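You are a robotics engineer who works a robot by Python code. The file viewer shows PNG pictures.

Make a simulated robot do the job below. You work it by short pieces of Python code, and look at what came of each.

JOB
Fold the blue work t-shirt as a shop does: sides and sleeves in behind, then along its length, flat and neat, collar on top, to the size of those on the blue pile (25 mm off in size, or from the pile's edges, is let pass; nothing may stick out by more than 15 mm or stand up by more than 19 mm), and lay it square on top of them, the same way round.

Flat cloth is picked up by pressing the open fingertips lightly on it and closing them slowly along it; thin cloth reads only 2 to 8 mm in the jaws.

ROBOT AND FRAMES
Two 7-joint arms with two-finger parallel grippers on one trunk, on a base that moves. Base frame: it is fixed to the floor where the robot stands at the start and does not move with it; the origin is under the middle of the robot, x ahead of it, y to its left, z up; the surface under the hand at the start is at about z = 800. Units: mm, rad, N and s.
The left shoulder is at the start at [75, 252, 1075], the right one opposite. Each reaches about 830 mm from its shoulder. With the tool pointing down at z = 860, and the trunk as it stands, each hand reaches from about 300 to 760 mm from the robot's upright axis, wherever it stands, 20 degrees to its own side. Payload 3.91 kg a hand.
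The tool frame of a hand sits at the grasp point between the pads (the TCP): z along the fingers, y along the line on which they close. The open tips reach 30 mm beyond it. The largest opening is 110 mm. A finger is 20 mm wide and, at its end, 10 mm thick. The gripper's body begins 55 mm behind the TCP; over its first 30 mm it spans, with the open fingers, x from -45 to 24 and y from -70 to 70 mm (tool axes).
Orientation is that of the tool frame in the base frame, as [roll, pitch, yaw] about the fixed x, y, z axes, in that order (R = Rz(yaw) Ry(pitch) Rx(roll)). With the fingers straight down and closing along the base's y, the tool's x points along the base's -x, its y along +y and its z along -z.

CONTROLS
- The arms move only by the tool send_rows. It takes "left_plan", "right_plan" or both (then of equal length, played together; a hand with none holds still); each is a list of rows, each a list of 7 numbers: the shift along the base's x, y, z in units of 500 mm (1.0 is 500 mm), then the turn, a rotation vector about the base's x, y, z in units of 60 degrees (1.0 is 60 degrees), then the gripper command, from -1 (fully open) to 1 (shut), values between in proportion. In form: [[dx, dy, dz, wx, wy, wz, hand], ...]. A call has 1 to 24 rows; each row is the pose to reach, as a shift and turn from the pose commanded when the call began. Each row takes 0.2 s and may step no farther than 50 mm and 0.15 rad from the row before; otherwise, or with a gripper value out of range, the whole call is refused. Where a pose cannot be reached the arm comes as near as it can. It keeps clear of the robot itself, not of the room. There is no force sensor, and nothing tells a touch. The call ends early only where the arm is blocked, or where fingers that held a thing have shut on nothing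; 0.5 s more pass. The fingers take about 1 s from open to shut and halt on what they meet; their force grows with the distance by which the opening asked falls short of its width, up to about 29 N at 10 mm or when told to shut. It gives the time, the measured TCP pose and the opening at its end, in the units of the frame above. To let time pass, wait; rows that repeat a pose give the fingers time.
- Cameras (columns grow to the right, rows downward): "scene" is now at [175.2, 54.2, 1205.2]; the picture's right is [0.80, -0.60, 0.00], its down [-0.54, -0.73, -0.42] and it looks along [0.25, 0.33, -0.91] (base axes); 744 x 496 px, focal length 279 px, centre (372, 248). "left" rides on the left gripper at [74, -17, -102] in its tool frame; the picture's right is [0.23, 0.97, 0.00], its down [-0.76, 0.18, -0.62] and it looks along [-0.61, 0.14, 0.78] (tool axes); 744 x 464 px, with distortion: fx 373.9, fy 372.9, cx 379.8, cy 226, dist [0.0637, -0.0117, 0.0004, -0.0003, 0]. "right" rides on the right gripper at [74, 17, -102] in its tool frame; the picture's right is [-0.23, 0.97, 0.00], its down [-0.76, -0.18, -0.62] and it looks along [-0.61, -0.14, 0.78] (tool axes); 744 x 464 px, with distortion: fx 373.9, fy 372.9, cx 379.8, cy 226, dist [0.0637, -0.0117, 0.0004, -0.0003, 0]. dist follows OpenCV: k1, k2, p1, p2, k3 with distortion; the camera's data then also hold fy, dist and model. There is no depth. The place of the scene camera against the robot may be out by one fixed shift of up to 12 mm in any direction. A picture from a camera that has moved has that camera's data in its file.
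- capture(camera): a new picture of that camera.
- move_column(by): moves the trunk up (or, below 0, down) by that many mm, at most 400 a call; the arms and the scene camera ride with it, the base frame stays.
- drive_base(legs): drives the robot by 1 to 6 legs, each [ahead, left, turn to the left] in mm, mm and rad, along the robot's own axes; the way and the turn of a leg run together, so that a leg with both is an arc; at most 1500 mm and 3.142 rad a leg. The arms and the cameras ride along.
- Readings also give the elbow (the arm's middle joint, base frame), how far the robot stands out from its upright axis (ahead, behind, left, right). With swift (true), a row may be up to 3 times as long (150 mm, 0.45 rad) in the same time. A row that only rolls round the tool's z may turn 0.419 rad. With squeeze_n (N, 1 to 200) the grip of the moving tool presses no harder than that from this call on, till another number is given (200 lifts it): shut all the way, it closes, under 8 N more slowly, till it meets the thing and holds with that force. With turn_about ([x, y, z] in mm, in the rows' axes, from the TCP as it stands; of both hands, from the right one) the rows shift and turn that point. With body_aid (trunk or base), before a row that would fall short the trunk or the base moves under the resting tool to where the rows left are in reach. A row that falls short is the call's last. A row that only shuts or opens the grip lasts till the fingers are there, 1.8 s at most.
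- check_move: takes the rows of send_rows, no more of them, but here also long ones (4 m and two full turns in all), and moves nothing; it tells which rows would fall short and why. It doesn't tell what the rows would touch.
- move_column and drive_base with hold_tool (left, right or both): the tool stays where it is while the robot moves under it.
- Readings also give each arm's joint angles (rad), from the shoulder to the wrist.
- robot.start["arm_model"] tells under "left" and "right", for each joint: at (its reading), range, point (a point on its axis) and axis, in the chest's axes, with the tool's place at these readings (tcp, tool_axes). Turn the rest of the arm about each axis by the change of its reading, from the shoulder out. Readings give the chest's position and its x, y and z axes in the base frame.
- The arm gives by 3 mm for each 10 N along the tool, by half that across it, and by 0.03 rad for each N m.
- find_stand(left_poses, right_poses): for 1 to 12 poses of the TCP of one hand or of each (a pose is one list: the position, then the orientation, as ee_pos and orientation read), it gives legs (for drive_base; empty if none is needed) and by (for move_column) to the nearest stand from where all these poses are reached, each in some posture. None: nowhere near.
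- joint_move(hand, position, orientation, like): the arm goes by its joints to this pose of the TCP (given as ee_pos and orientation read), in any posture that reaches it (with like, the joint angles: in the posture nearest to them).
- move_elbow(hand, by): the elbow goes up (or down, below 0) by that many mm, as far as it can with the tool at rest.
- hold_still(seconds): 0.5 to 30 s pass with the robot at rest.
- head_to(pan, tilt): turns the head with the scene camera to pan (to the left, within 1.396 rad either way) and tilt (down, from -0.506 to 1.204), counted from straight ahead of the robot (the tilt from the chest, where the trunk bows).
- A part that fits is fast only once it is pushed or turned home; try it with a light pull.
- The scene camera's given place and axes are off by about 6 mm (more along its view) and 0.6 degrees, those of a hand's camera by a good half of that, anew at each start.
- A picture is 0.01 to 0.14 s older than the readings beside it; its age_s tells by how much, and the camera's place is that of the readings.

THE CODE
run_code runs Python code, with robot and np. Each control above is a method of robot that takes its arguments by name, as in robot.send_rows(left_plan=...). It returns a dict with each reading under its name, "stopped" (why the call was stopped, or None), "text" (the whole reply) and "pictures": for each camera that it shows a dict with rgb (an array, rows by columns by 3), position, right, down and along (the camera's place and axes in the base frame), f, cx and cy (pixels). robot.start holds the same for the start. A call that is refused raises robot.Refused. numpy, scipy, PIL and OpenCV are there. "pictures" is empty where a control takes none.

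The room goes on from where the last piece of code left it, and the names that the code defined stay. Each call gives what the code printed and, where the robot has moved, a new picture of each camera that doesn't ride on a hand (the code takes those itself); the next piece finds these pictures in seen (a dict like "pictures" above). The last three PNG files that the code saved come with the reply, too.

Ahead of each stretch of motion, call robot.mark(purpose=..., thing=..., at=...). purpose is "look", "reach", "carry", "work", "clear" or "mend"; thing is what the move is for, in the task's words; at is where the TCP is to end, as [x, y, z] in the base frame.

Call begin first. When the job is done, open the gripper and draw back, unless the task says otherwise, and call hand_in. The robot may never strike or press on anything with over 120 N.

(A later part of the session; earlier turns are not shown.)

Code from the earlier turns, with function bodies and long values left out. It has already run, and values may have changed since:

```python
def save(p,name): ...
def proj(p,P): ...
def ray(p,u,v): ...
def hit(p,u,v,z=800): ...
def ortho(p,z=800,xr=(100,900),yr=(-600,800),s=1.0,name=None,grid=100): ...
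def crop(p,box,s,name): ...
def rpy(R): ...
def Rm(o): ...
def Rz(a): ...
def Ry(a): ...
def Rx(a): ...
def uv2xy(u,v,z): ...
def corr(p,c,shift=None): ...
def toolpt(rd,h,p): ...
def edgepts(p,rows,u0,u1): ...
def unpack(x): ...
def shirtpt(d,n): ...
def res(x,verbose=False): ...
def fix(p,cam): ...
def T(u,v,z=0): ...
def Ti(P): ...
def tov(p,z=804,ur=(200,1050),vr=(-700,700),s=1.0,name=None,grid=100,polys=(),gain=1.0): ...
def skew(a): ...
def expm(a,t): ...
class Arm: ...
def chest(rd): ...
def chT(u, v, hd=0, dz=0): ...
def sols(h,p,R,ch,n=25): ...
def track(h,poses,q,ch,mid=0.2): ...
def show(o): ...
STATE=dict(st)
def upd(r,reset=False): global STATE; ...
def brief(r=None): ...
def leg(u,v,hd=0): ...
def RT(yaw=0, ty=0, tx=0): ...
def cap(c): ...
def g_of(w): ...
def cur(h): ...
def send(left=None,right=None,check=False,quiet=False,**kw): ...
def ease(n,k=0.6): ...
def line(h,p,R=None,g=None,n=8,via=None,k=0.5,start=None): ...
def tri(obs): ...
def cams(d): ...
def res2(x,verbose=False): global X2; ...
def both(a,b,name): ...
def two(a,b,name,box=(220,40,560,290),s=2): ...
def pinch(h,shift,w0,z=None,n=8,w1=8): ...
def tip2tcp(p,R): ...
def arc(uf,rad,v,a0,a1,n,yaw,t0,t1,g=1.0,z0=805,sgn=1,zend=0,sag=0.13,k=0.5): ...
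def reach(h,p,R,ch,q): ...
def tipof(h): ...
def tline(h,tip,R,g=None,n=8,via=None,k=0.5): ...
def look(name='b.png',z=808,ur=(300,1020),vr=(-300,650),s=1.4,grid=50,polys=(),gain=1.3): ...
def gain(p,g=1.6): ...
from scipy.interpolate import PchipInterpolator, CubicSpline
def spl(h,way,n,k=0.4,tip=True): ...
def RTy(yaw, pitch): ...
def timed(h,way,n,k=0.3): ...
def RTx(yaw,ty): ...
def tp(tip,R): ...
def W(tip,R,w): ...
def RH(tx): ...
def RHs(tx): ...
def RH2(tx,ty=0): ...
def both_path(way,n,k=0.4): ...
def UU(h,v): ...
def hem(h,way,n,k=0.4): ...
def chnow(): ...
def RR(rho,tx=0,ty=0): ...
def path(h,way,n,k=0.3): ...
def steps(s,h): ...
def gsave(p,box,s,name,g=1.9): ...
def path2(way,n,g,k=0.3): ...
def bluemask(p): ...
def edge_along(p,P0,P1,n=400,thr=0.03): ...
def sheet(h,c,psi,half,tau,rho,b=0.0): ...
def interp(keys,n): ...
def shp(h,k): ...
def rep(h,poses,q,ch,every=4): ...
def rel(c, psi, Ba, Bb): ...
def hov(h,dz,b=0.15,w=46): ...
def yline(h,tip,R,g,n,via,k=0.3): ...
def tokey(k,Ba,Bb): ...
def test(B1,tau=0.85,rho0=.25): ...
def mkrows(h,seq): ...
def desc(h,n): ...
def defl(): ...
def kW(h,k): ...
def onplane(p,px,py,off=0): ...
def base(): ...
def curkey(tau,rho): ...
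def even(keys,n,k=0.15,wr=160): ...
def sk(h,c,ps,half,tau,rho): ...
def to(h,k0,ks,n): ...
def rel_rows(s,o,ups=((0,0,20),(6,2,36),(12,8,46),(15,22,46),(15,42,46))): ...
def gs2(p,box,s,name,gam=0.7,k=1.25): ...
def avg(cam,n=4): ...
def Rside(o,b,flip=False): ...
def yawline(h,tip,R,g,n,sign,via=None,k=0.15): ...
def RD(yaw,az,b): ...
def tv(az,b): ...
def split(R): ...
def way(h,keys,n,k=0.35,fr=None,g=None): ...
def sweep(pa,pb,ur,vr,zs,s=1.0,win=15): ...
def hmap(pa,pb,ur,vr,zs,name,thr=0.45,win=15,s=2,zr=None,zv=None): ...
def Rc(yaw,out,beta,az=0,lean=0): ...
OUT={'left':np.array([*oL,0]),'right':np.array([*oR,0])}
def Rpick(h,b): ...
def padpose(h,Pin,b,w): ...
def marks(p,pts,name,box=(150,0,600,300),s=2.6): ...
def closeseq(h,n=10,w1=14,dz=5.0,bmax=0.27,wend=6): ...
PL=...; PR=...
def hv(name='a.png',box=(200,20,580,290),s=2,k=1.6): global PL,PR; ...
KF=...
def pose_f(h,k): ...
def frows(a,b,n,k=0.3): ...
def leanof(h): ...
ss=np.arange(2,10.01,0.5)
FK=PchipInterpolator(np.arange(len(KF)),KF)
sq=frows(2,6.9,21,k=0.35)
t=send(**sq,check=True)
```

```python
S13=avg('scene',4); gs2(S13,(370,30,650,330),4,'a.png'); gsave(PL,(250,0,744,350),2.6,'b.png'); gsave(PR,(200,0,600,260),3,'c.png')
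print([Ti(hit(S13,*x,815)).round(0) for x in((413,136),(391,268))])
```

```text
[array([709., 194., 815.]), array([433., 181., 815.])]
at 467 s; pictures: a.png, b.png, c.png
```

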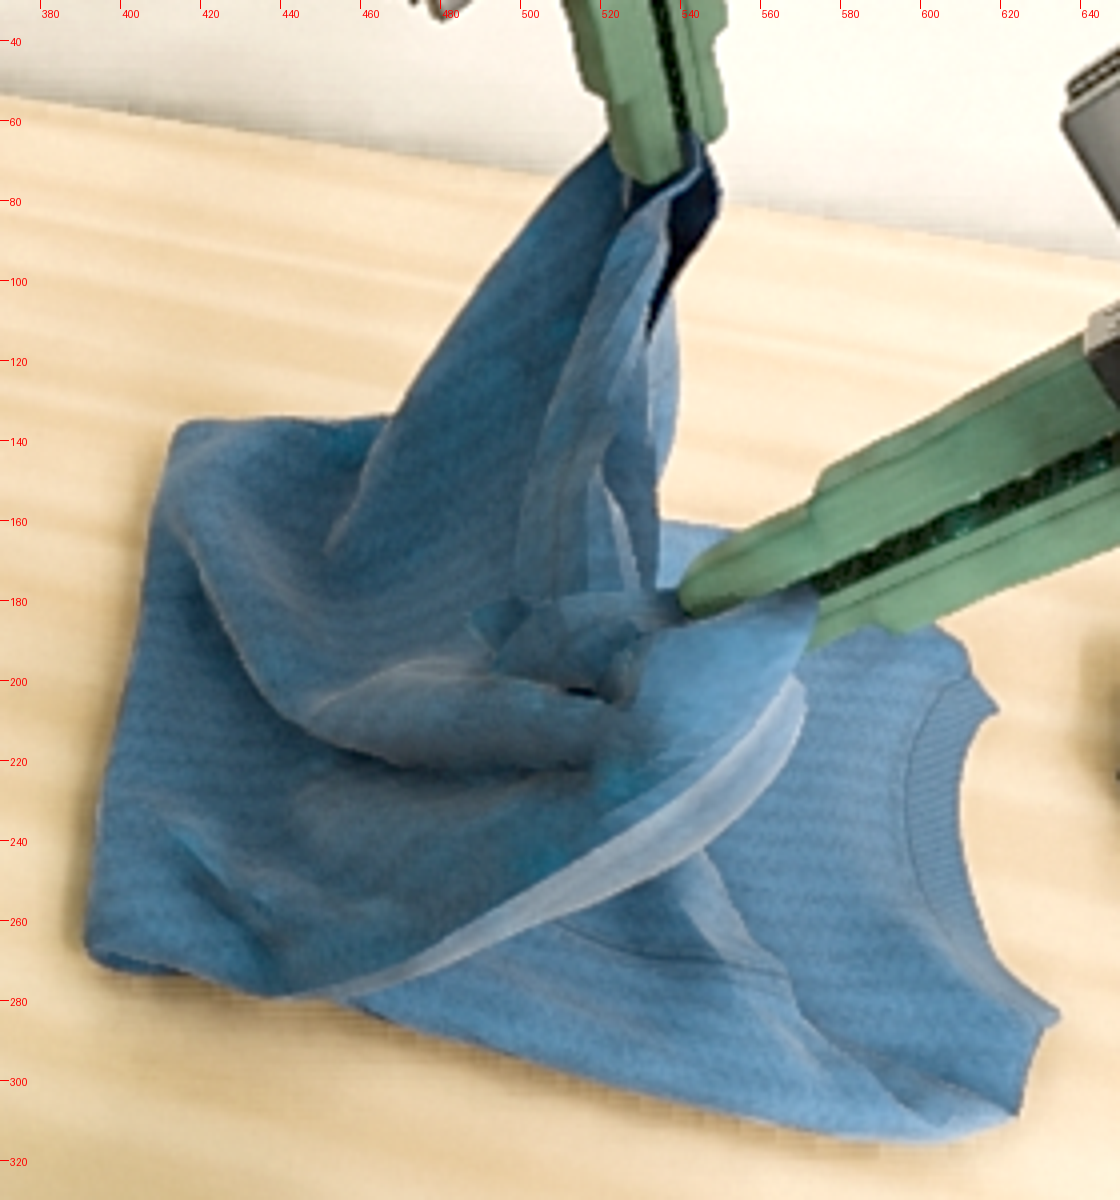

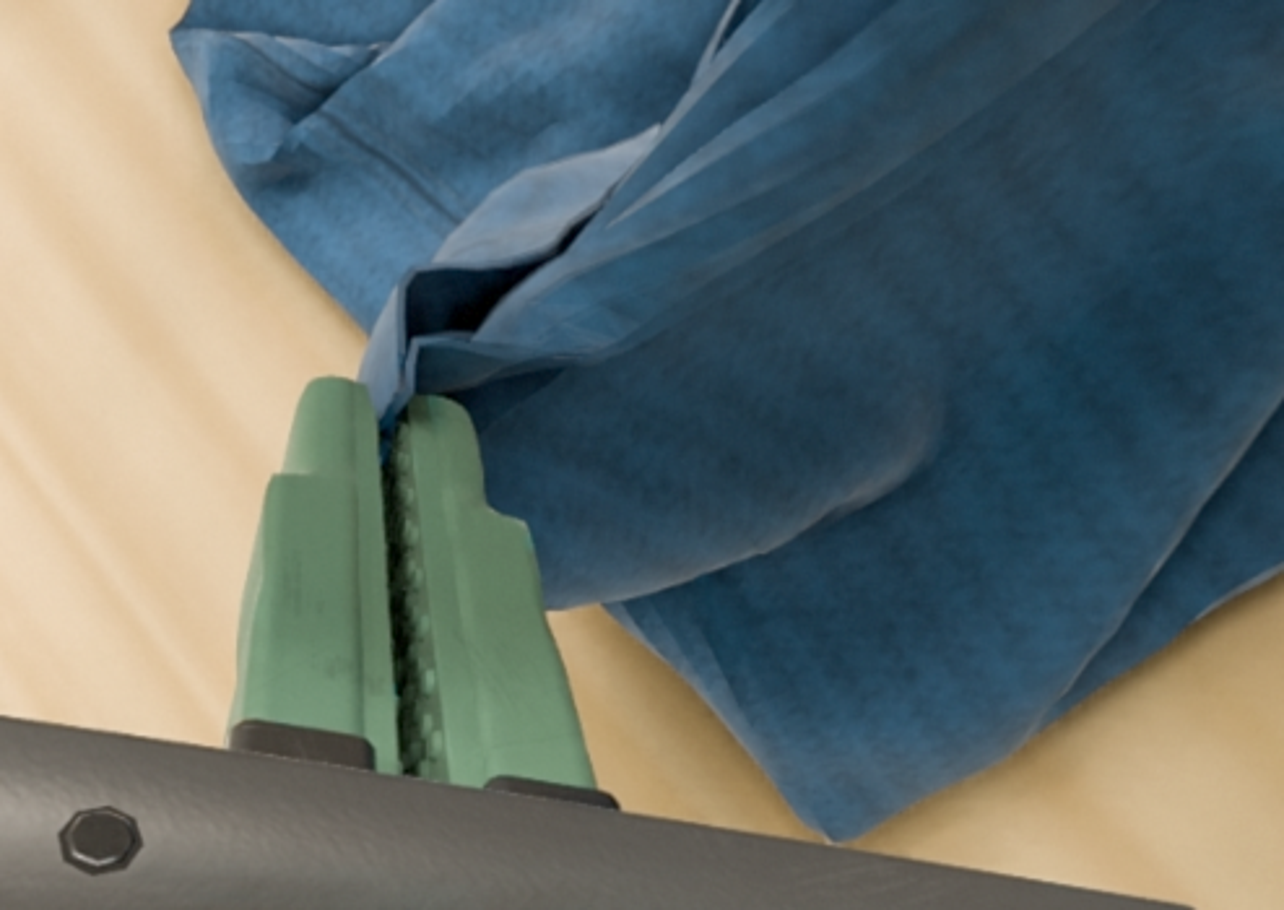

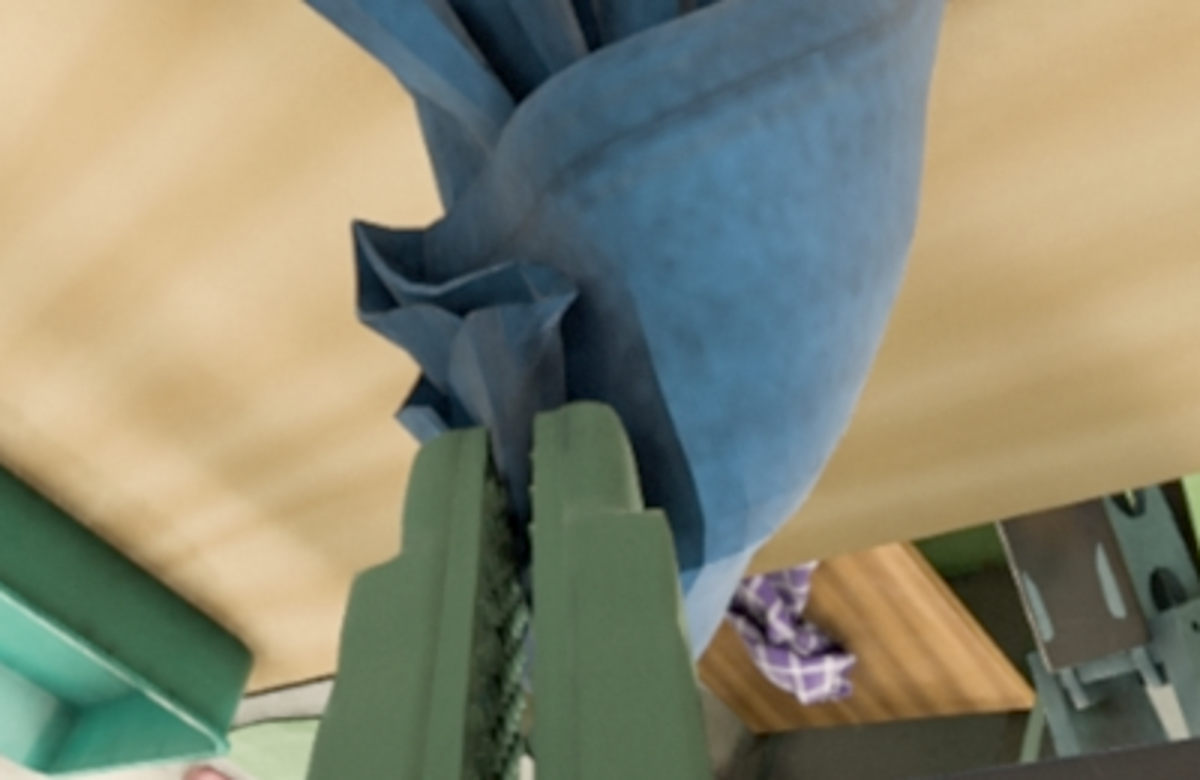

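```python
oL2=np.array([np.cos(.33),-np.sin(.33),0]); oR2=np.array([-np.cos(.33),-np.sin(.33),0])
def test(B,h,poses,q=None,show=True):
    ch=chT(*B,dz=-5); q=np.array(STATE[h+'_joint angles']) if q is None else q
    o=track(h,[poses[0]]*3+list(poses),q,ch)[3:]
    bad=[(i,round(x[1])) for i,x in enumerate(o) if x[1]>3 or x[2]>0.02]
    if show: print('   ',h,'bad',bad,'q',o[-1][0].round(2),'wr',(Rz(-B[2])@(o[-1][3][5]-[B[0],B[1],0])).round(0),'elb',o[-1][3][3].round(0))
    return o,bad
for B in [(70,-40,-0.25),(75,-80,-0.45),(80,-115,-0.6),(80,-115,-0.7),(80,-115,-0.78),(80,-160,-0.6),(80,-200,-0.45)]:
    print(B)
    test(B,'right',[cur('right')[:2]]); 
    for lean in (0,0.3,0.55):
        R=Rc(-4.38,oR2,0.25,np.pi/2,lean); p=tip2tcp((470,-118,811),R)
        sq_=line('right',p,R,n=8); print('  lean',lean,end=''); test(B,'right',[(a,b) for a,b,_ in sq_])
    R=Rc(1.24,oL2,0.25); p=tip2tcp((665,-118,811),R); test(B,'left',[(a,b) for a,b,_ in line('left',p,R,n=8)])
```

```text
(70, -40, -0.25)
    right bad [] q [ 2.25 -0.02 -1.36  1.61 -1.3   1.27  1.87] wr [ 404.   87. 1184.] elb [ 405. -347. 1119.]
  lean 0    right bad [] q [ 1.96  0.27 -1.57  2.06 -1.96  1.52  2.77] wr [ 361.   -6. 1024.] elb [ 377. -441. 1018.]
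  lean 0.3    right bad [] q [ 1.88  0.44 -1.49  2.05 -1.82  1.26  2.55] wr [ 399.  -59. 1015.] elb [ 345. -489.  998.]
  lean 0.55    right bad [] q [ 1.83  0.54 -1.49  1.99 -1.61  1.05  2.3 ] wr [431. -98. 993.] elb [ 321. -515.  988.]
    left bad [] q [ 2.06  0.1  -1.63  0.84  1.72 -1.68  2.24] wr [ 650.   67. 1024.] elb [ 526.  106. 1050.]
(75, -80, -0.45)
    right bad [] q [ 2.35 -0.36 -1.43  1.3  -1.16  1.22  1.68] wr [ 356.  199. 1184.] elb [ 356. -334. 1144.]
  lean 0    right bad [] q [ 2.02 -0.06 -1.63  1.82 -1.91  1.43  2.69] wr [ 333.   99. 1024.] elb [ 348. -436. 1035.]
  lean 0.3    right bad [] q [ 1.96  0.09 -1.59  1.83 -1.75  1.19  2.49] wr [ 381.   55. 1015.] elb [ 327. -483. 1018.]
  lean 0.55    right bad [] q [ 1.91  0.19 -1.59  1.78 -1.53  1.01  2.24] wr [420.  23. 993.] elb [ 309. -509. 1002.]
    left bad [] q [ 2.07  0.61 -1.64  1.38  1.74 -1.63  2.45] wr [ 602.  229. 1024.] elb [ 582.  141. 1055.]
(80, -115, -0.6)
    right bad [(0, 57)] q [ 2.7  -0.37 -1.69  1.41 -0.68  0.79  1.5 ] wr [ 314.  201. 1182.] elb [ 289. -383. 1232.]
  lean 0    right bad [(0, 66), (1, 41), (2, 38), (3, 27), (4, 4)] q [ 2.02 -0.31 -1.64  1.64 -1.88  1.41  2.61] wr [ 291.  174. 1024.] elb [ 323. -429. 1038.]
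  lean 0.3    right bad [(0, 61), (1, 37), (2, 25)] q [ 1.99 -0.17 -1.63  1.65 -1.7   1.16  2.42] wr [ 345.  137. 1015.] elb [ 309. -475. 1026.]
  lean 0.55    right bad [(0, 54), (1, 34), (2, 19)] q [ 1.96 -0.08 -1.65  1.61 -1.45  0.97  2.17] wr [388. 112. 993.] elb [ 297. -501. 1017.]
    left bad [] q [ 1.99  0.98 -1.53  1.66  1.7  -1.66  2.52] wr [ 537.  342. 1024.] elb [ 600.  150. 1044.]
(80, -115, -0.7)
    right bad [(0, 83)] q [ 2.73 -0.37 -1.68  1.45 -0.69  0.72  1.49] wr [ 299.  200. 1187.] elb [ 257. -399. 1240.]
  lean 0    right bad [(0, 92), (1, 67), (2, 81), (3, 66), (4, 51), (5, 34), (6, 25), (7, 12)] q [ 1.79 -0.37 -1.51  1.58 -2.07  1.59  2.46] wr [ 280.  192. 1023.] elb [ 286. -423.  976.]
  lean 0.3    right bad [(0, 73), (1, 68), (2, 57), (3, 45), (4, 19)] q [ 1.95 -0.27 -1.61  1.56 -1.69  1.19  2.33] wr [ 329.  171. 1015.] elb [ 285. -462. 1017.]
  lean 0.55    right bad [(0, 74), (1, 70), (2, 51), (3, 28)] q [ 1.91 -0.19 -1.61  1.5  -1.44  1.04  2.08] wr [375. 150. 993.] elb [ 273. -485. 1004.]
    left bad [] q [ 1.86  1.15 -1.38  1.76  1.67 -1.69  2.55] wr [ 500.  394. 1024.] elb [ 607.  153. 1035.]
(80, -115, -0.78)
    right bad [(0, 104)] q [ 2.77 -0.37 -1.66  1.48 -0.69  0.67  1.49] wr [ 285.  199. 1194.] elb [ 229. -408. 1250.]
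  lean 0    right bad [(0, 93), (1, 114), (2, 98), (3, 96), (4, 76), (5, 66), (6, 57), (7, 49)] q [ 2.08 -0.37 -1.71  1.58 -1.78  1.31  2.58] wr [ 285.  190. 1015.] elb [ 271. -450. 1055.]
  lean 0.3    right bad [(0, 98), (1, 83), (2, 97), (3, 63), (4, 54), (5, 29), (6, 5)] q [ 1.93 -0.36 -1.6   1.48 -1.68  1.21  2.25] wr [ 314.  197. 1015.] elb [ 266. -450. 1013.]
  lean 0.55    right bad [(0, 114), (1, 88), (2, 62), (3, 53), (4, 33), (5, 3)] q [ 1.89 -0.29 -1.6   1.42 -1.43  1.08  2.  ] wr [362. 180. 993.] elb [ 256. -470. 1000.]
    left bad [] q [ 1.71  1.28 -1.22  1.84  1.66 -1.7   2.56] wr [ 467.  433. 1024.] elb [ 609.  154. 1031.]
(80, -160, -0.6)
    right bad [(0, 89)] q [ 2.72 -0.37 -1.68  1.45 -0.73  0.7   1.58] wr [ 300.  200. 1183.] elb [ 286. -426. 1237.]
  lean 0    right bad [(0, 110), (1, 82), (2, 85), (3, 73), (4, 61), (5, 47), (6, 33), (7, 31)] q [ 1.98 -0.37 -1.64  1.57 -1.89  1.45  2.68] wr [ 284.  194. 1017.] elb [ 325. -453. 1026.]
  lean 0.3    right bad [(0, 78), (1, 96), (2, 64), (3, 53), (4, 29)] q [ 1.96 -0.29 -1.61  1.57 -1.74  1.19  2.46] wr [ 319.  174. 1015.] elb [ 320. -480. 1018.]
  lean 0.55    right bad [(0, 77), (1, 87), (2, 65), (3, 29)] q [ 1.91 -0.19 -1.62  1.54 -1.53  1.01  2.24] wr [363. 149. 993.] elb [ 309. -509. 1002.]
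    left bad [] q [ 1.92  1.1  -1.44  1.73  1.67 -1.69  2.48] wr [ 512.  379. 1024.] elb [ 585.  143. 1039.]
(80, -200, -0.45)
    right bad [(0, 81)] q [ 2.68 -0.37 -1.69  1.41 -0.79  0.72  1.69] wr [ 319.  201. 1179.] elb [ 329. -435. 1227.]
  lean 0    right bad [(0, 97), (1, 86), (2, 79), (3, 66), (4, 43), (5, 38), (6, 26), (7, 16)] q [ 1.78 -0.37 -1.49  1.56 -2.11  1.66  2.69] wr [ 287.  194. 1023.] elb [ 355. -447.  973.]
  lean 0.3    right bad [(0, 90), (1, 83), (2, 46), (3, 33), (4, 5)] q [ 1.93 -0.24 -1.59  1.61 -1.83  1.22  2.62] wr [ 324.  161. 1015.] elb [ 362. -494. 1010.]
  lean 0.55    right bad [(0, 82), (1, 78), (2, 47), (3, 19)] q [ 1.87 -0.13 -1.58  1.62 -1.67  1.02  2.42] wr [363. 129. 993.] elb [ 352. -529.  991.]
    left bad [] q [ 2.02  0.95 -1.56  1.63  1.69 -1.67  2.38] wr [ 545.  335. 1024.] elb [ 560.  129. 1048.]
at 467 s; pictures: none, as the robot has not moved
```

```python
l=leg(72,-55,-0.33); print(l)
r=robot.drive_base(legs=[l],hold_tool='both'); print(r['stopped']); upd(r,True); brief()
print([tipof(h).round(0) for h in('left','right')]); hv(box=(0,0,744,330),s=1)
```

```text
[24.141201125276076, -197.5091208665996, -0.508]
None
t 471.5 stopped None base [ 71.4 -62.1] -0.336 chest [138.3, -57.2, 1081.5]
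  left [ 663.5   69.4 1016.3] rot [-0.642  0.169  0.445] w 3.1 q [2.51, 1.225, -1.765, 1.761, 2.18, -1.227, 1.279] elb [ 447.  397. 1119.]
  right [ 471.4   35.8 1018.5] rot [ 0.228 -0.699  2.565] w 4.5 q [1.974, -0.255, -1.089, 1.525, -1.623, 1.552, 1.89] elb [ 394. -322. 1038.]
[array([663.,  51., 993.]), array([470.,  51., 993.])]
at 472 s; pictures: scene, a.png
```

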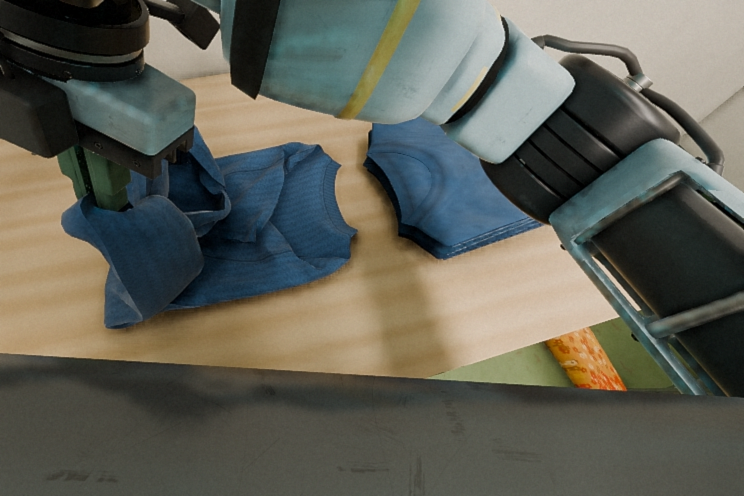

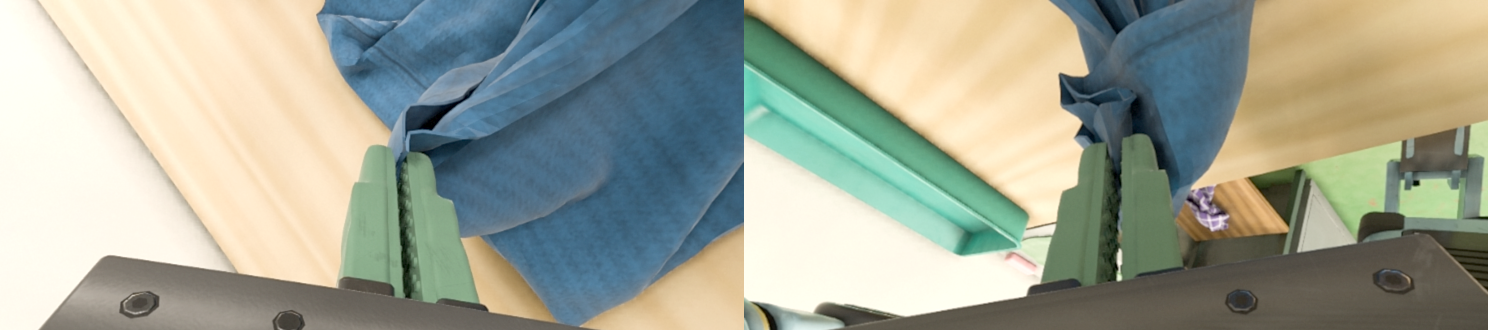

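```python
def pf(h,k):
    v,hh,f,ll,lr,lu,lul,ul,ur=k
    if h=='left': yaw=-1.24+2.48*f; t=np.array([lul,ll]); tip=(ul,v,808+hh)
    else: yaw=-1.9-2.48*f; t=np.array([lu,lr]); tip=(ur,v,808+hh)
    R=RD(yaw,np.arctan2(t[1],t[0]),np.linalg.norm(t)); return tip2tcp(tip,R),R
KC=np.r_[FK(6.9),662,472]; print(KC.round(2))
def go(keys,n,k=0.4,do=True):
    global KC
    f=PchipInterpolator(np.linspace(0,1,len(keys)+1),np.array([KC]+list(keys),float))
    sq={h:[(*pf(h,f(s)),1.0) for s in np.clip(ease(n,k),0,1)] for h in('left','right')}
    st=[steps(sq[h],h) for h in sq]; print(st); t=send(**sq,check=True)
    if do and 'every' in t and max(x[1] for x in st)<0.15:
        send(**sq); KC=np.array(keys[-1],float); return True
robot.mark(purpose='work',thing='blue t-shirt: fold the hem over to the collar',at=list(T(680,-113,866)))
if go([(15,170,0.92,-.4,0.3,0.1,-.15,680,453)],8): hv(box=(0,0,744,330),s=1); S=avg('scene',3); gs2(S,(30,50,380,350),3.4,'b.png')
```

```text
[ 52.31 185.16   0.69  -0.7    0.51  -0.05   0.   662.   472.  ]
[array([7.817, 0.108]), array([6.243, 0.091])]
every row is in reach
t 474.0 stopped None base [ 71.4 -62.2] -0.336 chest [138.1, -57.3, 1081.5]
  left [ 684.1   26.4 1005.4] rot [-0.285  0.343  1.023] w 3.1 q [2.539, 0.93, -1.859, 1.536, 2.18, -1.41, 1.925] elb [ 499.  323. 1153.]
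  right [ 449.7    5.9 1006.2] rot [ 0.076 -0.376  2.086] w 4.5 q [2.112, -0.206, -1.211, 1.67, -1.639, 1.628, 2.566] elb [ 395. -337. 1078.]
at 476 s; pictures: scene, a.png, b.png
```

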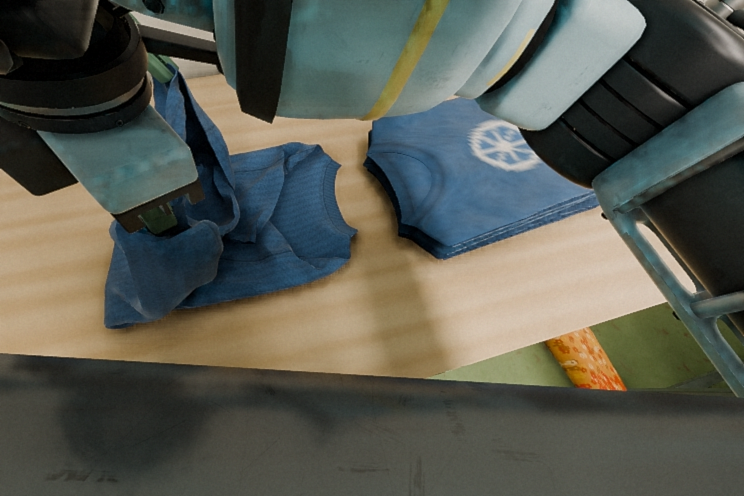

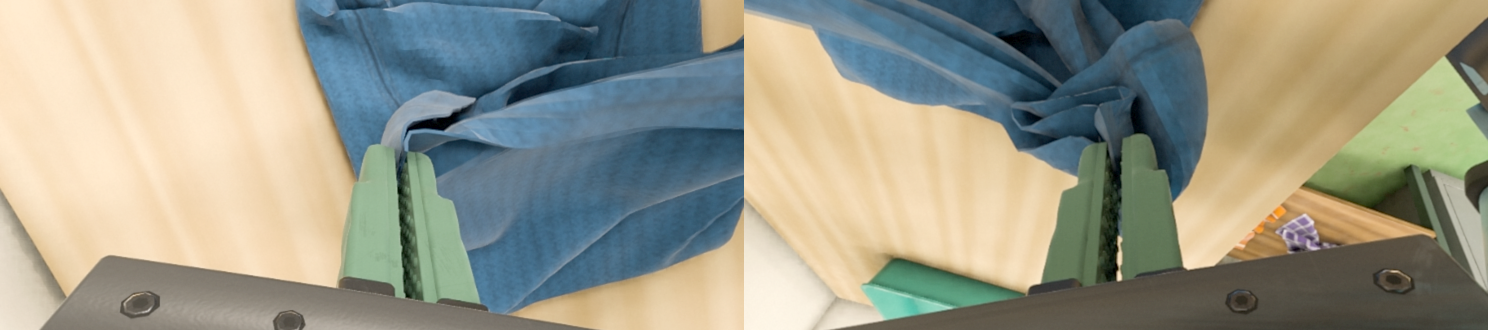

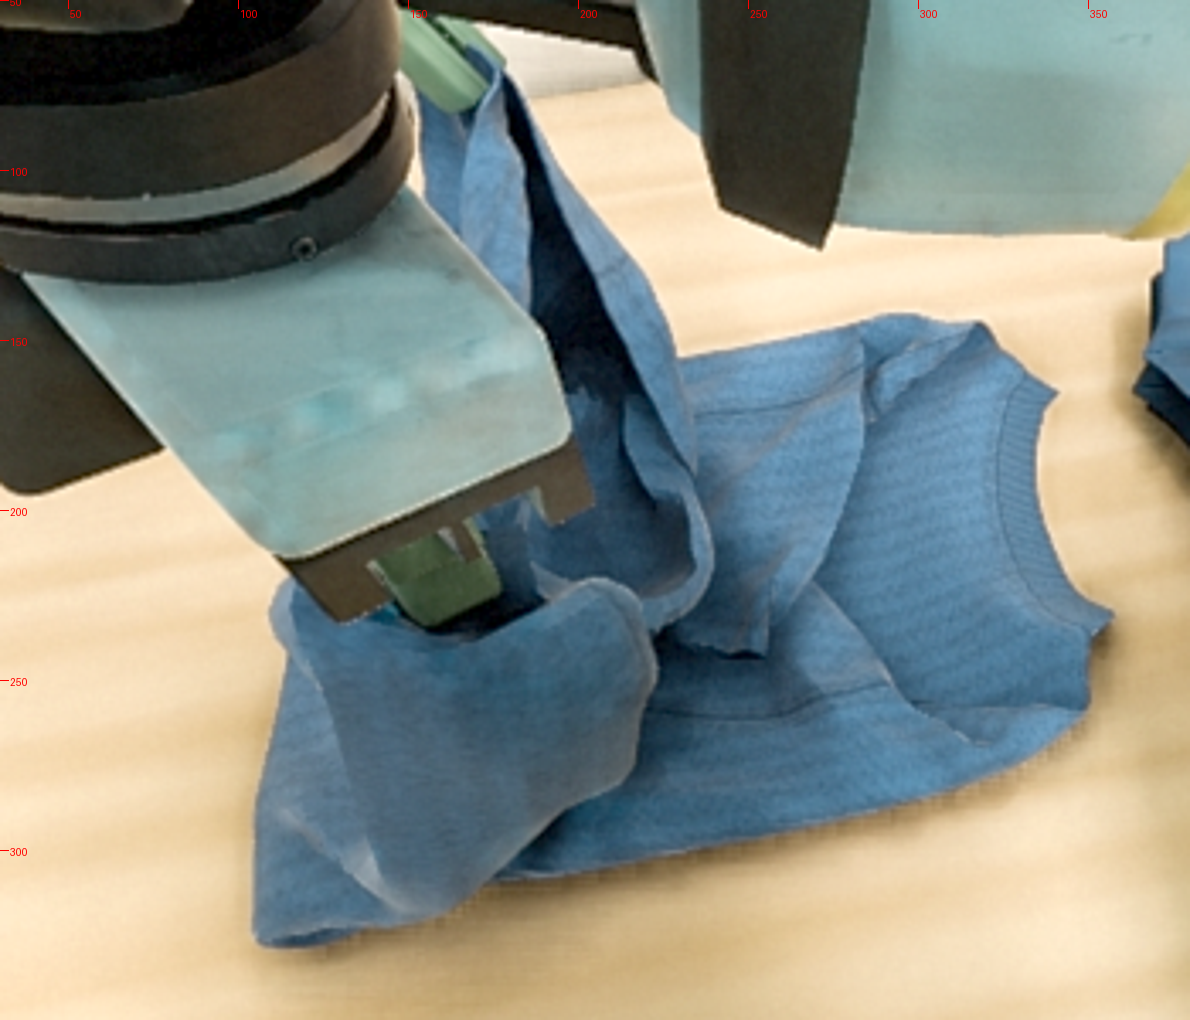

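```python
gsave(PL,(250,0,744,330),2.7,'a.png'); gsave(PR,(0,0,520,280),2.6,'b.png'); gs2(S,(130,50,260,260),6,'c.png',gam=0.5,k=1.2)
```

```text
at 476 s; pictures: a.png, b.png, c.png
```

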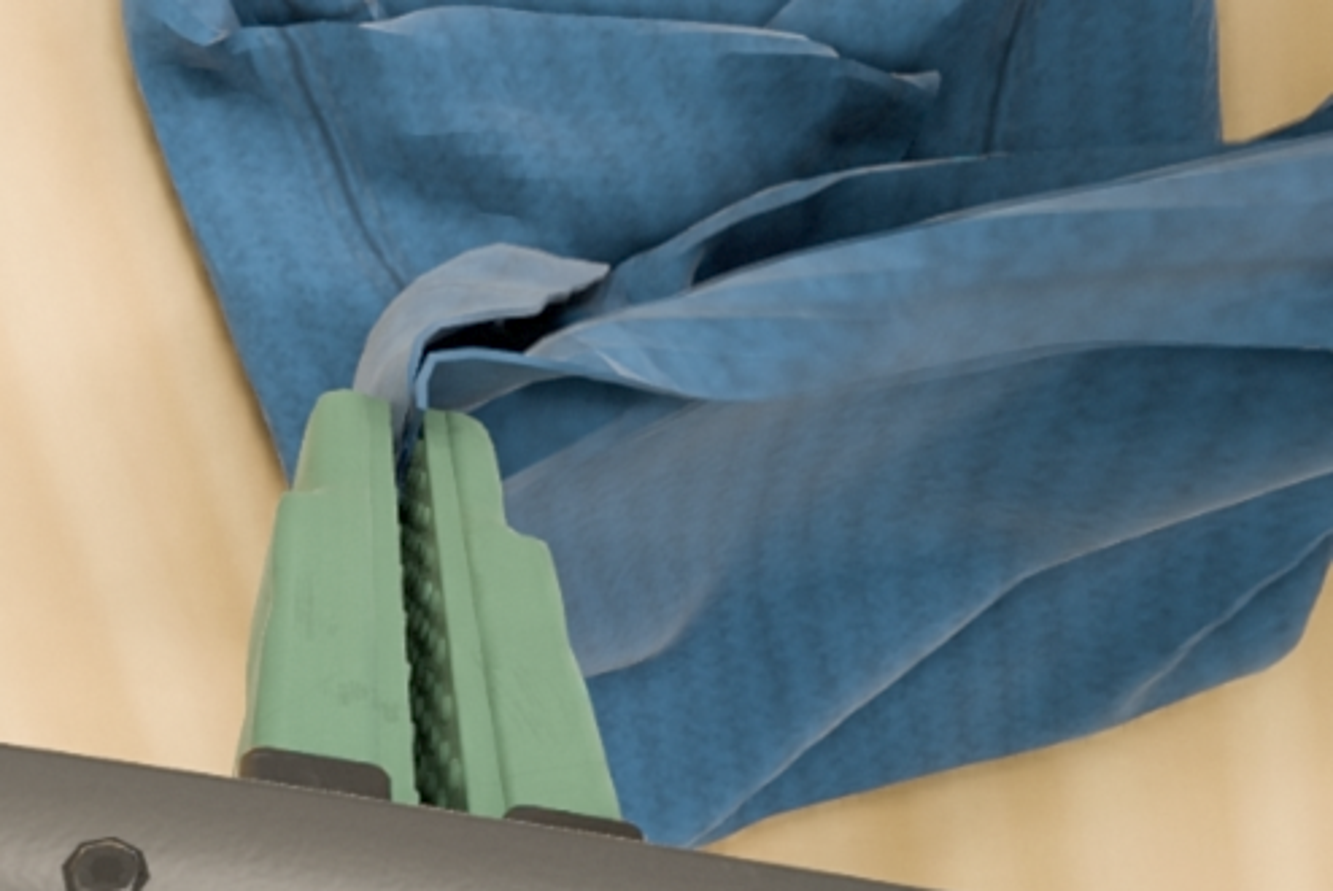

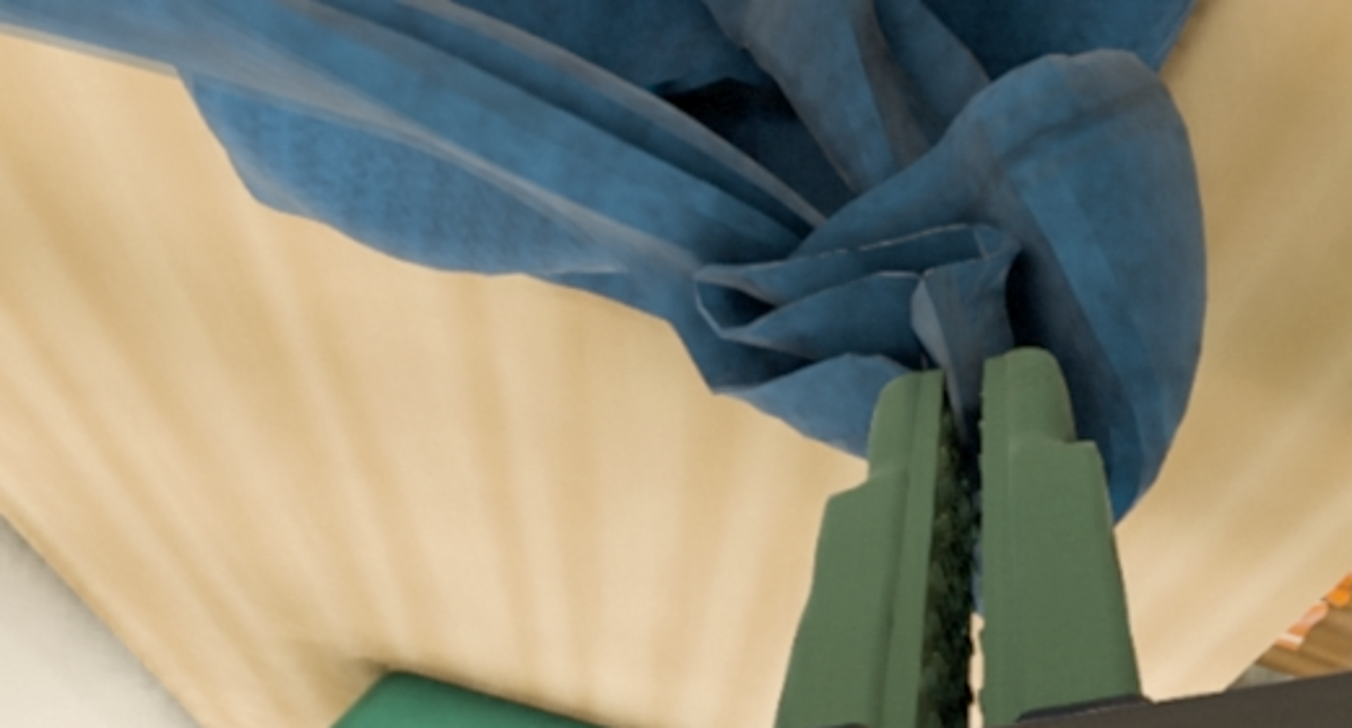

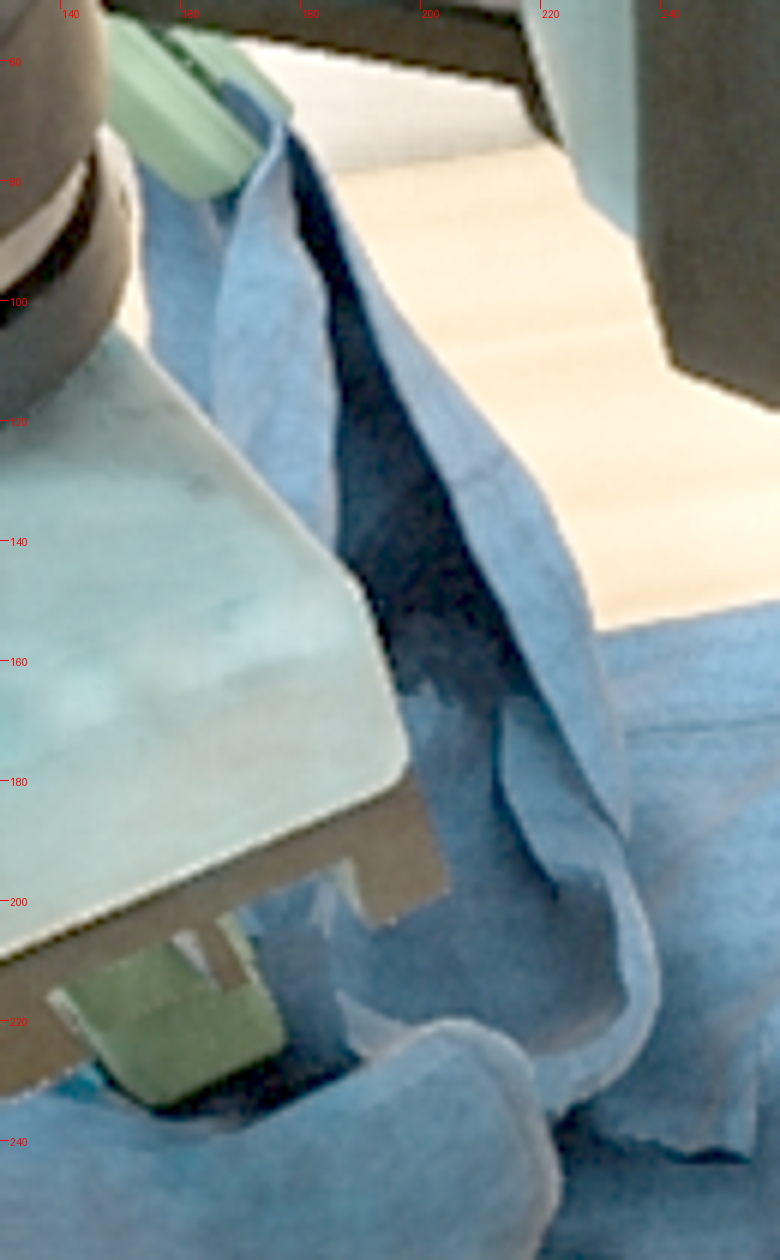

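```python
def epi(pa,xy,pb,zs=(820,850,880,910,940,970)):
    return [(z,Ti(hit(pa,*xy,z))[:2].round(0),proj(pb,hit(pa,*xy,z)).round(0)) for z in zs]
for xy in[(220,133),(234,188),(239,213),(222,234),(213,167)]:
    print(xy); 
    for e in epi(S,xy,PL): print('   ',e)
```

```text
(220, 133)
    (820, array([760.,  24.]), array([291., 196.]))
    (850, array([721.,  12.]), array([326., 170.]))
    (880, array([682.,  -1.]), array([372., 136.]))
    (910, array([642., -13.]), array([434.,  91.]))
    (940, array([603., -25.]), array([523.,  25.]))
    (970, array([564., -38.]), array([663., -80.]))
(234, 188)
    (820, array([621.,   6.]), array([448., 120.]))
    (850, array([593.,  -4.]), array([492.,  89.]))
    (880, array([565., -15.]), array([550.,  49.]))
    (910, array([537., -26.]), array([630.,  -8.]))
    (940, array([509., -37.]), array([748., -91.]))
    (970, array([481., -48.]), array([37396.,  -215.]))
(239, 213)
    (820, array([568.,   2.]), array([514.,  91.]))
    (850, array([545.,  -9.]), array([562.,  58.]))
    (880, array([521., -19.]), array([626.,  14.]))
    (910, array([497., -30.]), array([715., -47.]))
    (940, array([473., -41.]), array([ 844., -135.]))
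    (970, array([449., -51.]), array([37396.,  -253.]))
(222, 234)
    (820, array([536.,  29.]), array([563., 113.]))
    (850, array([515.,  16.]), array([613.,  81.]))
    (880, array([494.,   3.]), array([679.,  39.]))
    (910, array([472.,  -9.]), array([771., -20.]))
    (940, array([451., -22.]), array([37396.,  -103.]))
    (970, array([430., -35.]), array([37396.,  -211.]))
(213, 167)
    (820, array([678.,  39.]), array([392., 182.]))
    (850, array([645.,  25.]), array([432., 155.]))
    (880, array([612.,  12.]), array([483., 120.]))
    (910, array([580.,  -2.]), array([553.,  73.]))
    (940, array([547., -15.]), array([656.,   3.]))
    (970, array([514., -29.]), array([ 819., -108.]))
at 476 s; pictures: none, as the robot has not moved
```

```python
kb=np.array([70,205,0.68,-.75,0.62,-.05,0.05,668,455])
for B in [base(),(63,141.6,0.178)]:
    print(B)
    for h in('left','right'): test(B,h,[pf(h,kb)])
robot.mark(purpose='mend',thing='blue t-shirt: turn the hem back, its back ply slipped',at=list(T(668,465,840)))
go([kb],7,do=False)
```

```text
(np.float64(71.36483953657151), np.float64(-62.15045999764925), -0.336)
    left bad [] q [ 2.    1.29 -1.11  1.77  2.07 -1.32  1.28] wr [ 461.  460. 1174.] elb [ 437.  408. 1069.]
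    right bad [] q [ 2.28 -0.17 -1.35  1.53 -1.26  1.16  1.82] wr [ 370.  134. 1192.] elb [ 384. -349. 1128.]
(63, 141.6, 0.178)
    left bad [] q [ 2.13 -0.1  -1.16  0.87  1.81 -1.32  1.22] wr [ 599.  -28. 1174.] elb [ 423.  400. 1086.]
    right bad [] q [ 2.01  1.06 -0.99  2.31 -1.16  1.35  1.93] wr [ 361. -267. 1192.] elb [ 410. -334. 1067.]
[array([12.682,  0.134]), array([9.796, 0.115])]
every row is in reach
at 476 s; pictures: scene
```

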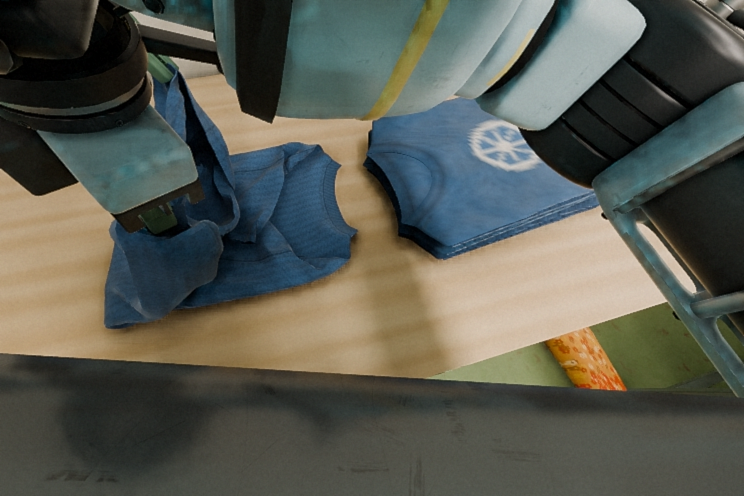

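```python
if go([kb],7):
    l=leg(60,135,0.175); print(l)
    r=robot.drive_base(legs=[l],hold_tool='both'); print(r['stopped']); upd(r,True); brief()
    print([tipof(h).round(0) for h in('left','right')]); S=avg('scene',3); gs2(S,(350,0,680,330),3.4,'b.png')
```

```text
[array([12.682,  0.134]), array([9.796, 0.115])]
every row is in reach
t 477.9 stopped None base [ 71.4 -62.2] -0.336 chest [138.3, -57.4, 1081.4]
  left [ 666.6   90.8 1034.8] rot [-0.743  0.12   0.425] w 3.1 q [2.491, 1.309, -1.7, 1.773, 2.203, -1.201, 1.204] elb [ 428.  415. 1109.]
  right [ 456.2   51.8 1037.1] rot [ 0.256 -0.813  2.579] w 4.5 q [2.011, -0.251, -1.098, 1.557, -1.569, 1.459, 1.894] elb [ 395. -323. 1049.]
[-27.4795165087372, 197.74256686503102, 0.511]
None
t 482.9 stopped None base [ 53.2 133.7] 0.201 chest [87.1, 163.7, 1081.4]
  left [ 665.5  100.2 1034.8] rot [-0.747  0.105  0.445] w 3.1 q [2.337, -0.063, -1.613, 0.867, 2.302, -1.127, 1.103] elb [ 407.  412. 1139.]
  right [ 455.6   58.2 1037.6] rot [ 0.264 -0.818  2.601] w 4.5 q [1.716, 0.885, -0.616, 2.311, -1.269, 1.581, 2.021] elb [ 441. -295. 1004.]
[array([ 667.,   80., 1013.]), array([ 454.,   76., 1013.])]
at 484 s; pictures: scene, b.png
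```

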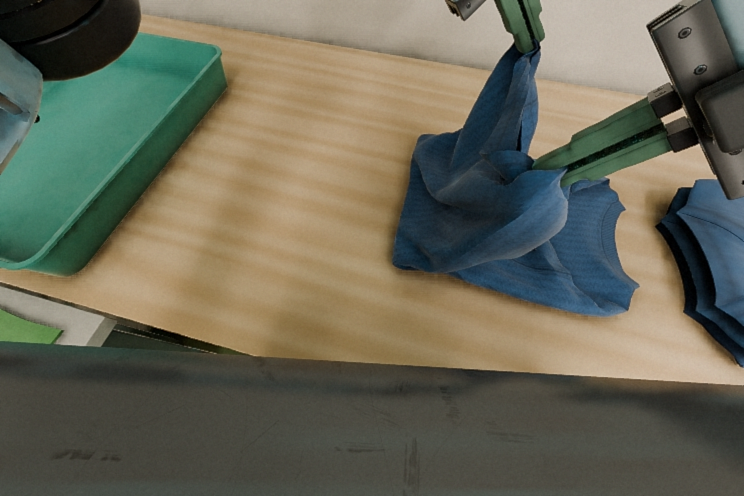

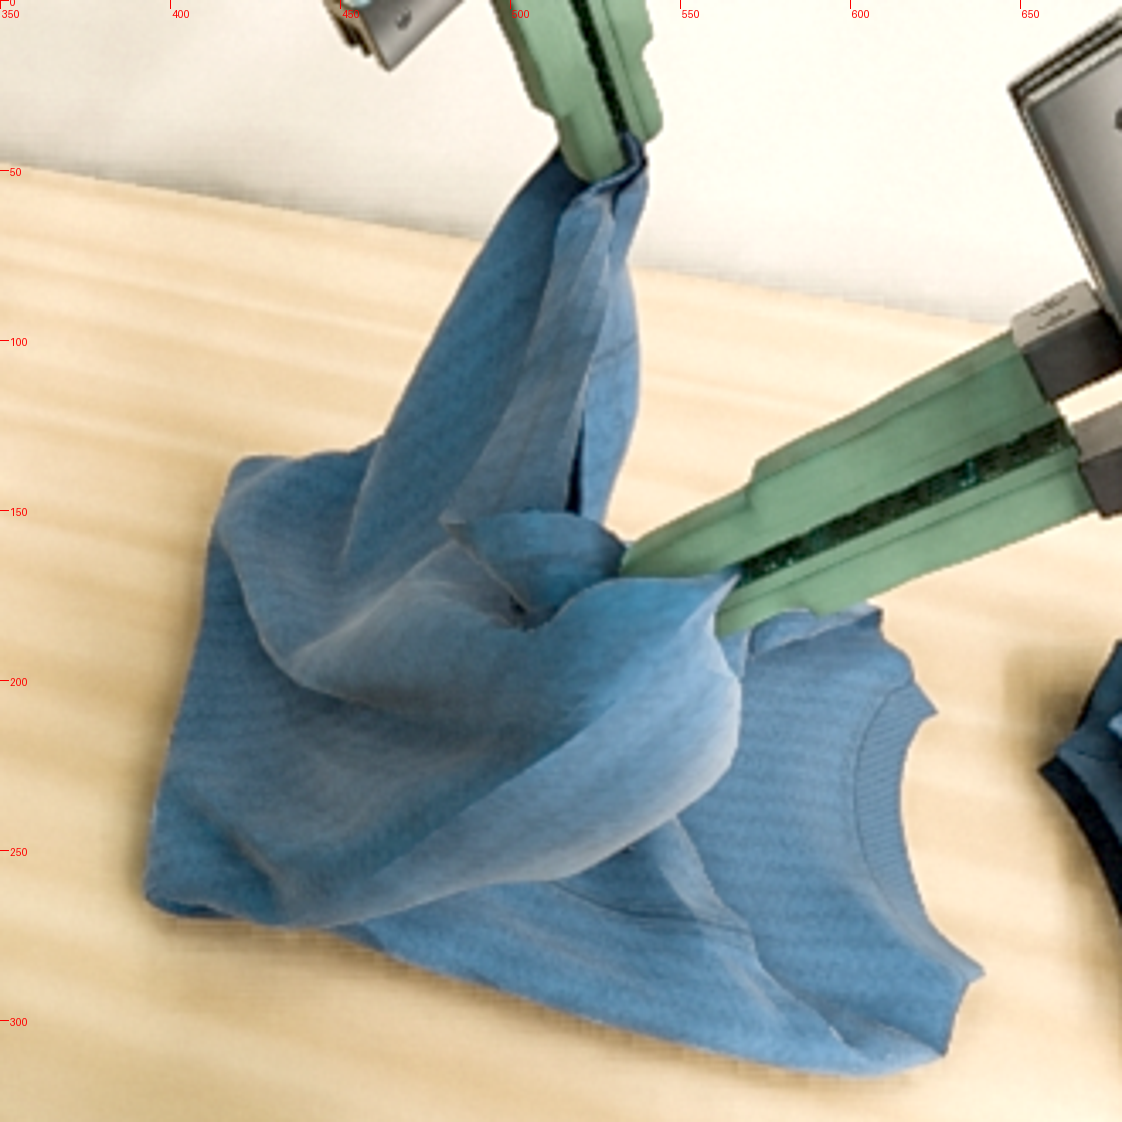

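```python
KC=kb.copy(); KC[0]=78
keys=[(128,255,.58,-.7,0.66,-.08,0.05,672,448),(185,282,.5,-.6,0.7,-.1,0.05,676,445),(260,255,.4,-.45,0.7,-.05,0.08,678,443),(345,190,.28,-.2,0.66,0.05,0.08,680,443),(410,115,.15,0,0.62,0.12,0.06,682,443),(452,55,.05,0.05,0.6,0.2,0.03,682,445)]
go(keys,22,k=0.35)
hv(box=(0,0,744,330),s=1)
```

```text
[array([34.058,  0.133]), array([36.631,  0.115])]
every row is in reach
t 488.7 stopped None base [ 53.2 133.8] 0.201 chest [87.0, 164.2, 1081.3]
  left [680.7 451.4 892.7] rot [ 0.063  0.004 -1.115] w 3.1 q [2.271, 0.311, -1.859, 0.949, 1.766, -1.452, -0.705] elb [ 382.  535. 1110.]
  right [439.4 436.2 887.4] rot [ 0.577  0.474 -1.945] w 4.5 q [1.915, -0.115, -1.47, 1.632, -2.178, 1.218, 0.85] elb [ 482.   33. 1005.]
at 489 s; pictures: scene, a.png
```

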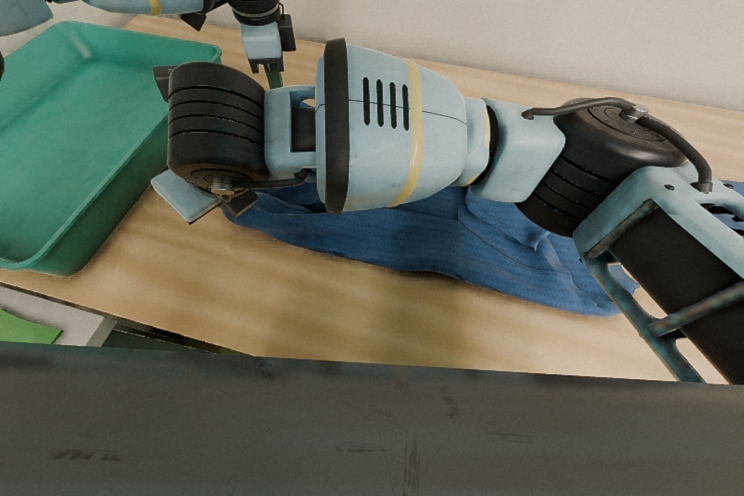

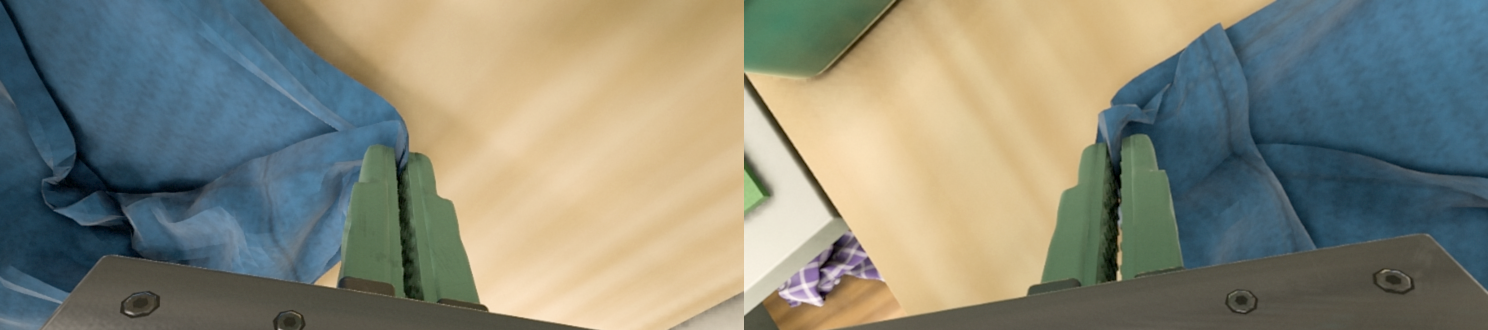

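```python
go([(470,8,0.0,0.05,0.58,0.25,-0.05,684,443)],4,k=0.6)
robot.mark(purpose='clear',thing='hem corners of the blue t-shirt',at=list(T(640,470,990)))
sq={}
for h in('left','right'):
    a,R,_=cur(h); o=OUT[h]
    s=[(a,R,g_of(16)),(a+o*3+[0,0,3],R,g_of(30)),(a+o*4+[0,0,18],R,g_of(36))]
    tip,R2=((640,440,975),RD(-1.4,np.pi/2,0.15)) if h=='left' else ((420,130,930),RD(-1.7,np.pi/2,0.5))
    s+=line(h,tip2tcp(tip,R2),R2,g_of(40),n=11,start=s[-1],via=s[-1][0]+[0,-10,100],k=0.5); sq[h]=s
print([steps(sq[h],h) for h in sq]); t=send(**sq,check=True)
if 'every' in t:
    send(**sq); PL=avg('left',3); S=avg('scene',4); gsave(PL,(0,0,744,464),1.8,'a.png'); gs2(S,(180,80,480,300),4.4,'b.png')
```

```text
[array([15.785,  0.047]), array([15.808,  0.047])]
every row is in reach
t 490.2 stopped None base [ 53.2 133.7] 0.201 chest [87.0, 164.0, 1081.3]
  left [684.6 468.6 846. ] rot [ 0.012  0.071 -1.239] w 3.1 q [2.162, 0.248, -1.845, 0.749, 1.759, -1.478, -0.956] elb [ 392.  516. 1075.]
  right [435.6 454.  840.1] rot [ 0.632  0.376 -1.827] w 4.5 q [1.876, -0.18, -1.578, 1.545, -2.278, 1.155, 0.771] elb [469.  53. 991.]
[array([18.421,  0.022]), array([51.194,  0.034])]
every row is in reach
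Traceback (most recent call last):
  File "code193", line 11, in <module>
    send(**sq); PL=avg('left',3); S=avg('scene',4); gsave(PL,(0,0,744,464),1.8,'a.png'); gs2(S,(180,80,480,300),4.4,'b.png')
    ~~~~^^^^^^
  File "code16", line 16, in send
    r=robot.send_rows(**pl,**kw); upd(r)
Refused: row 11 steps farther than a row can; nothing moved
at 491 s; pictures: scene
```

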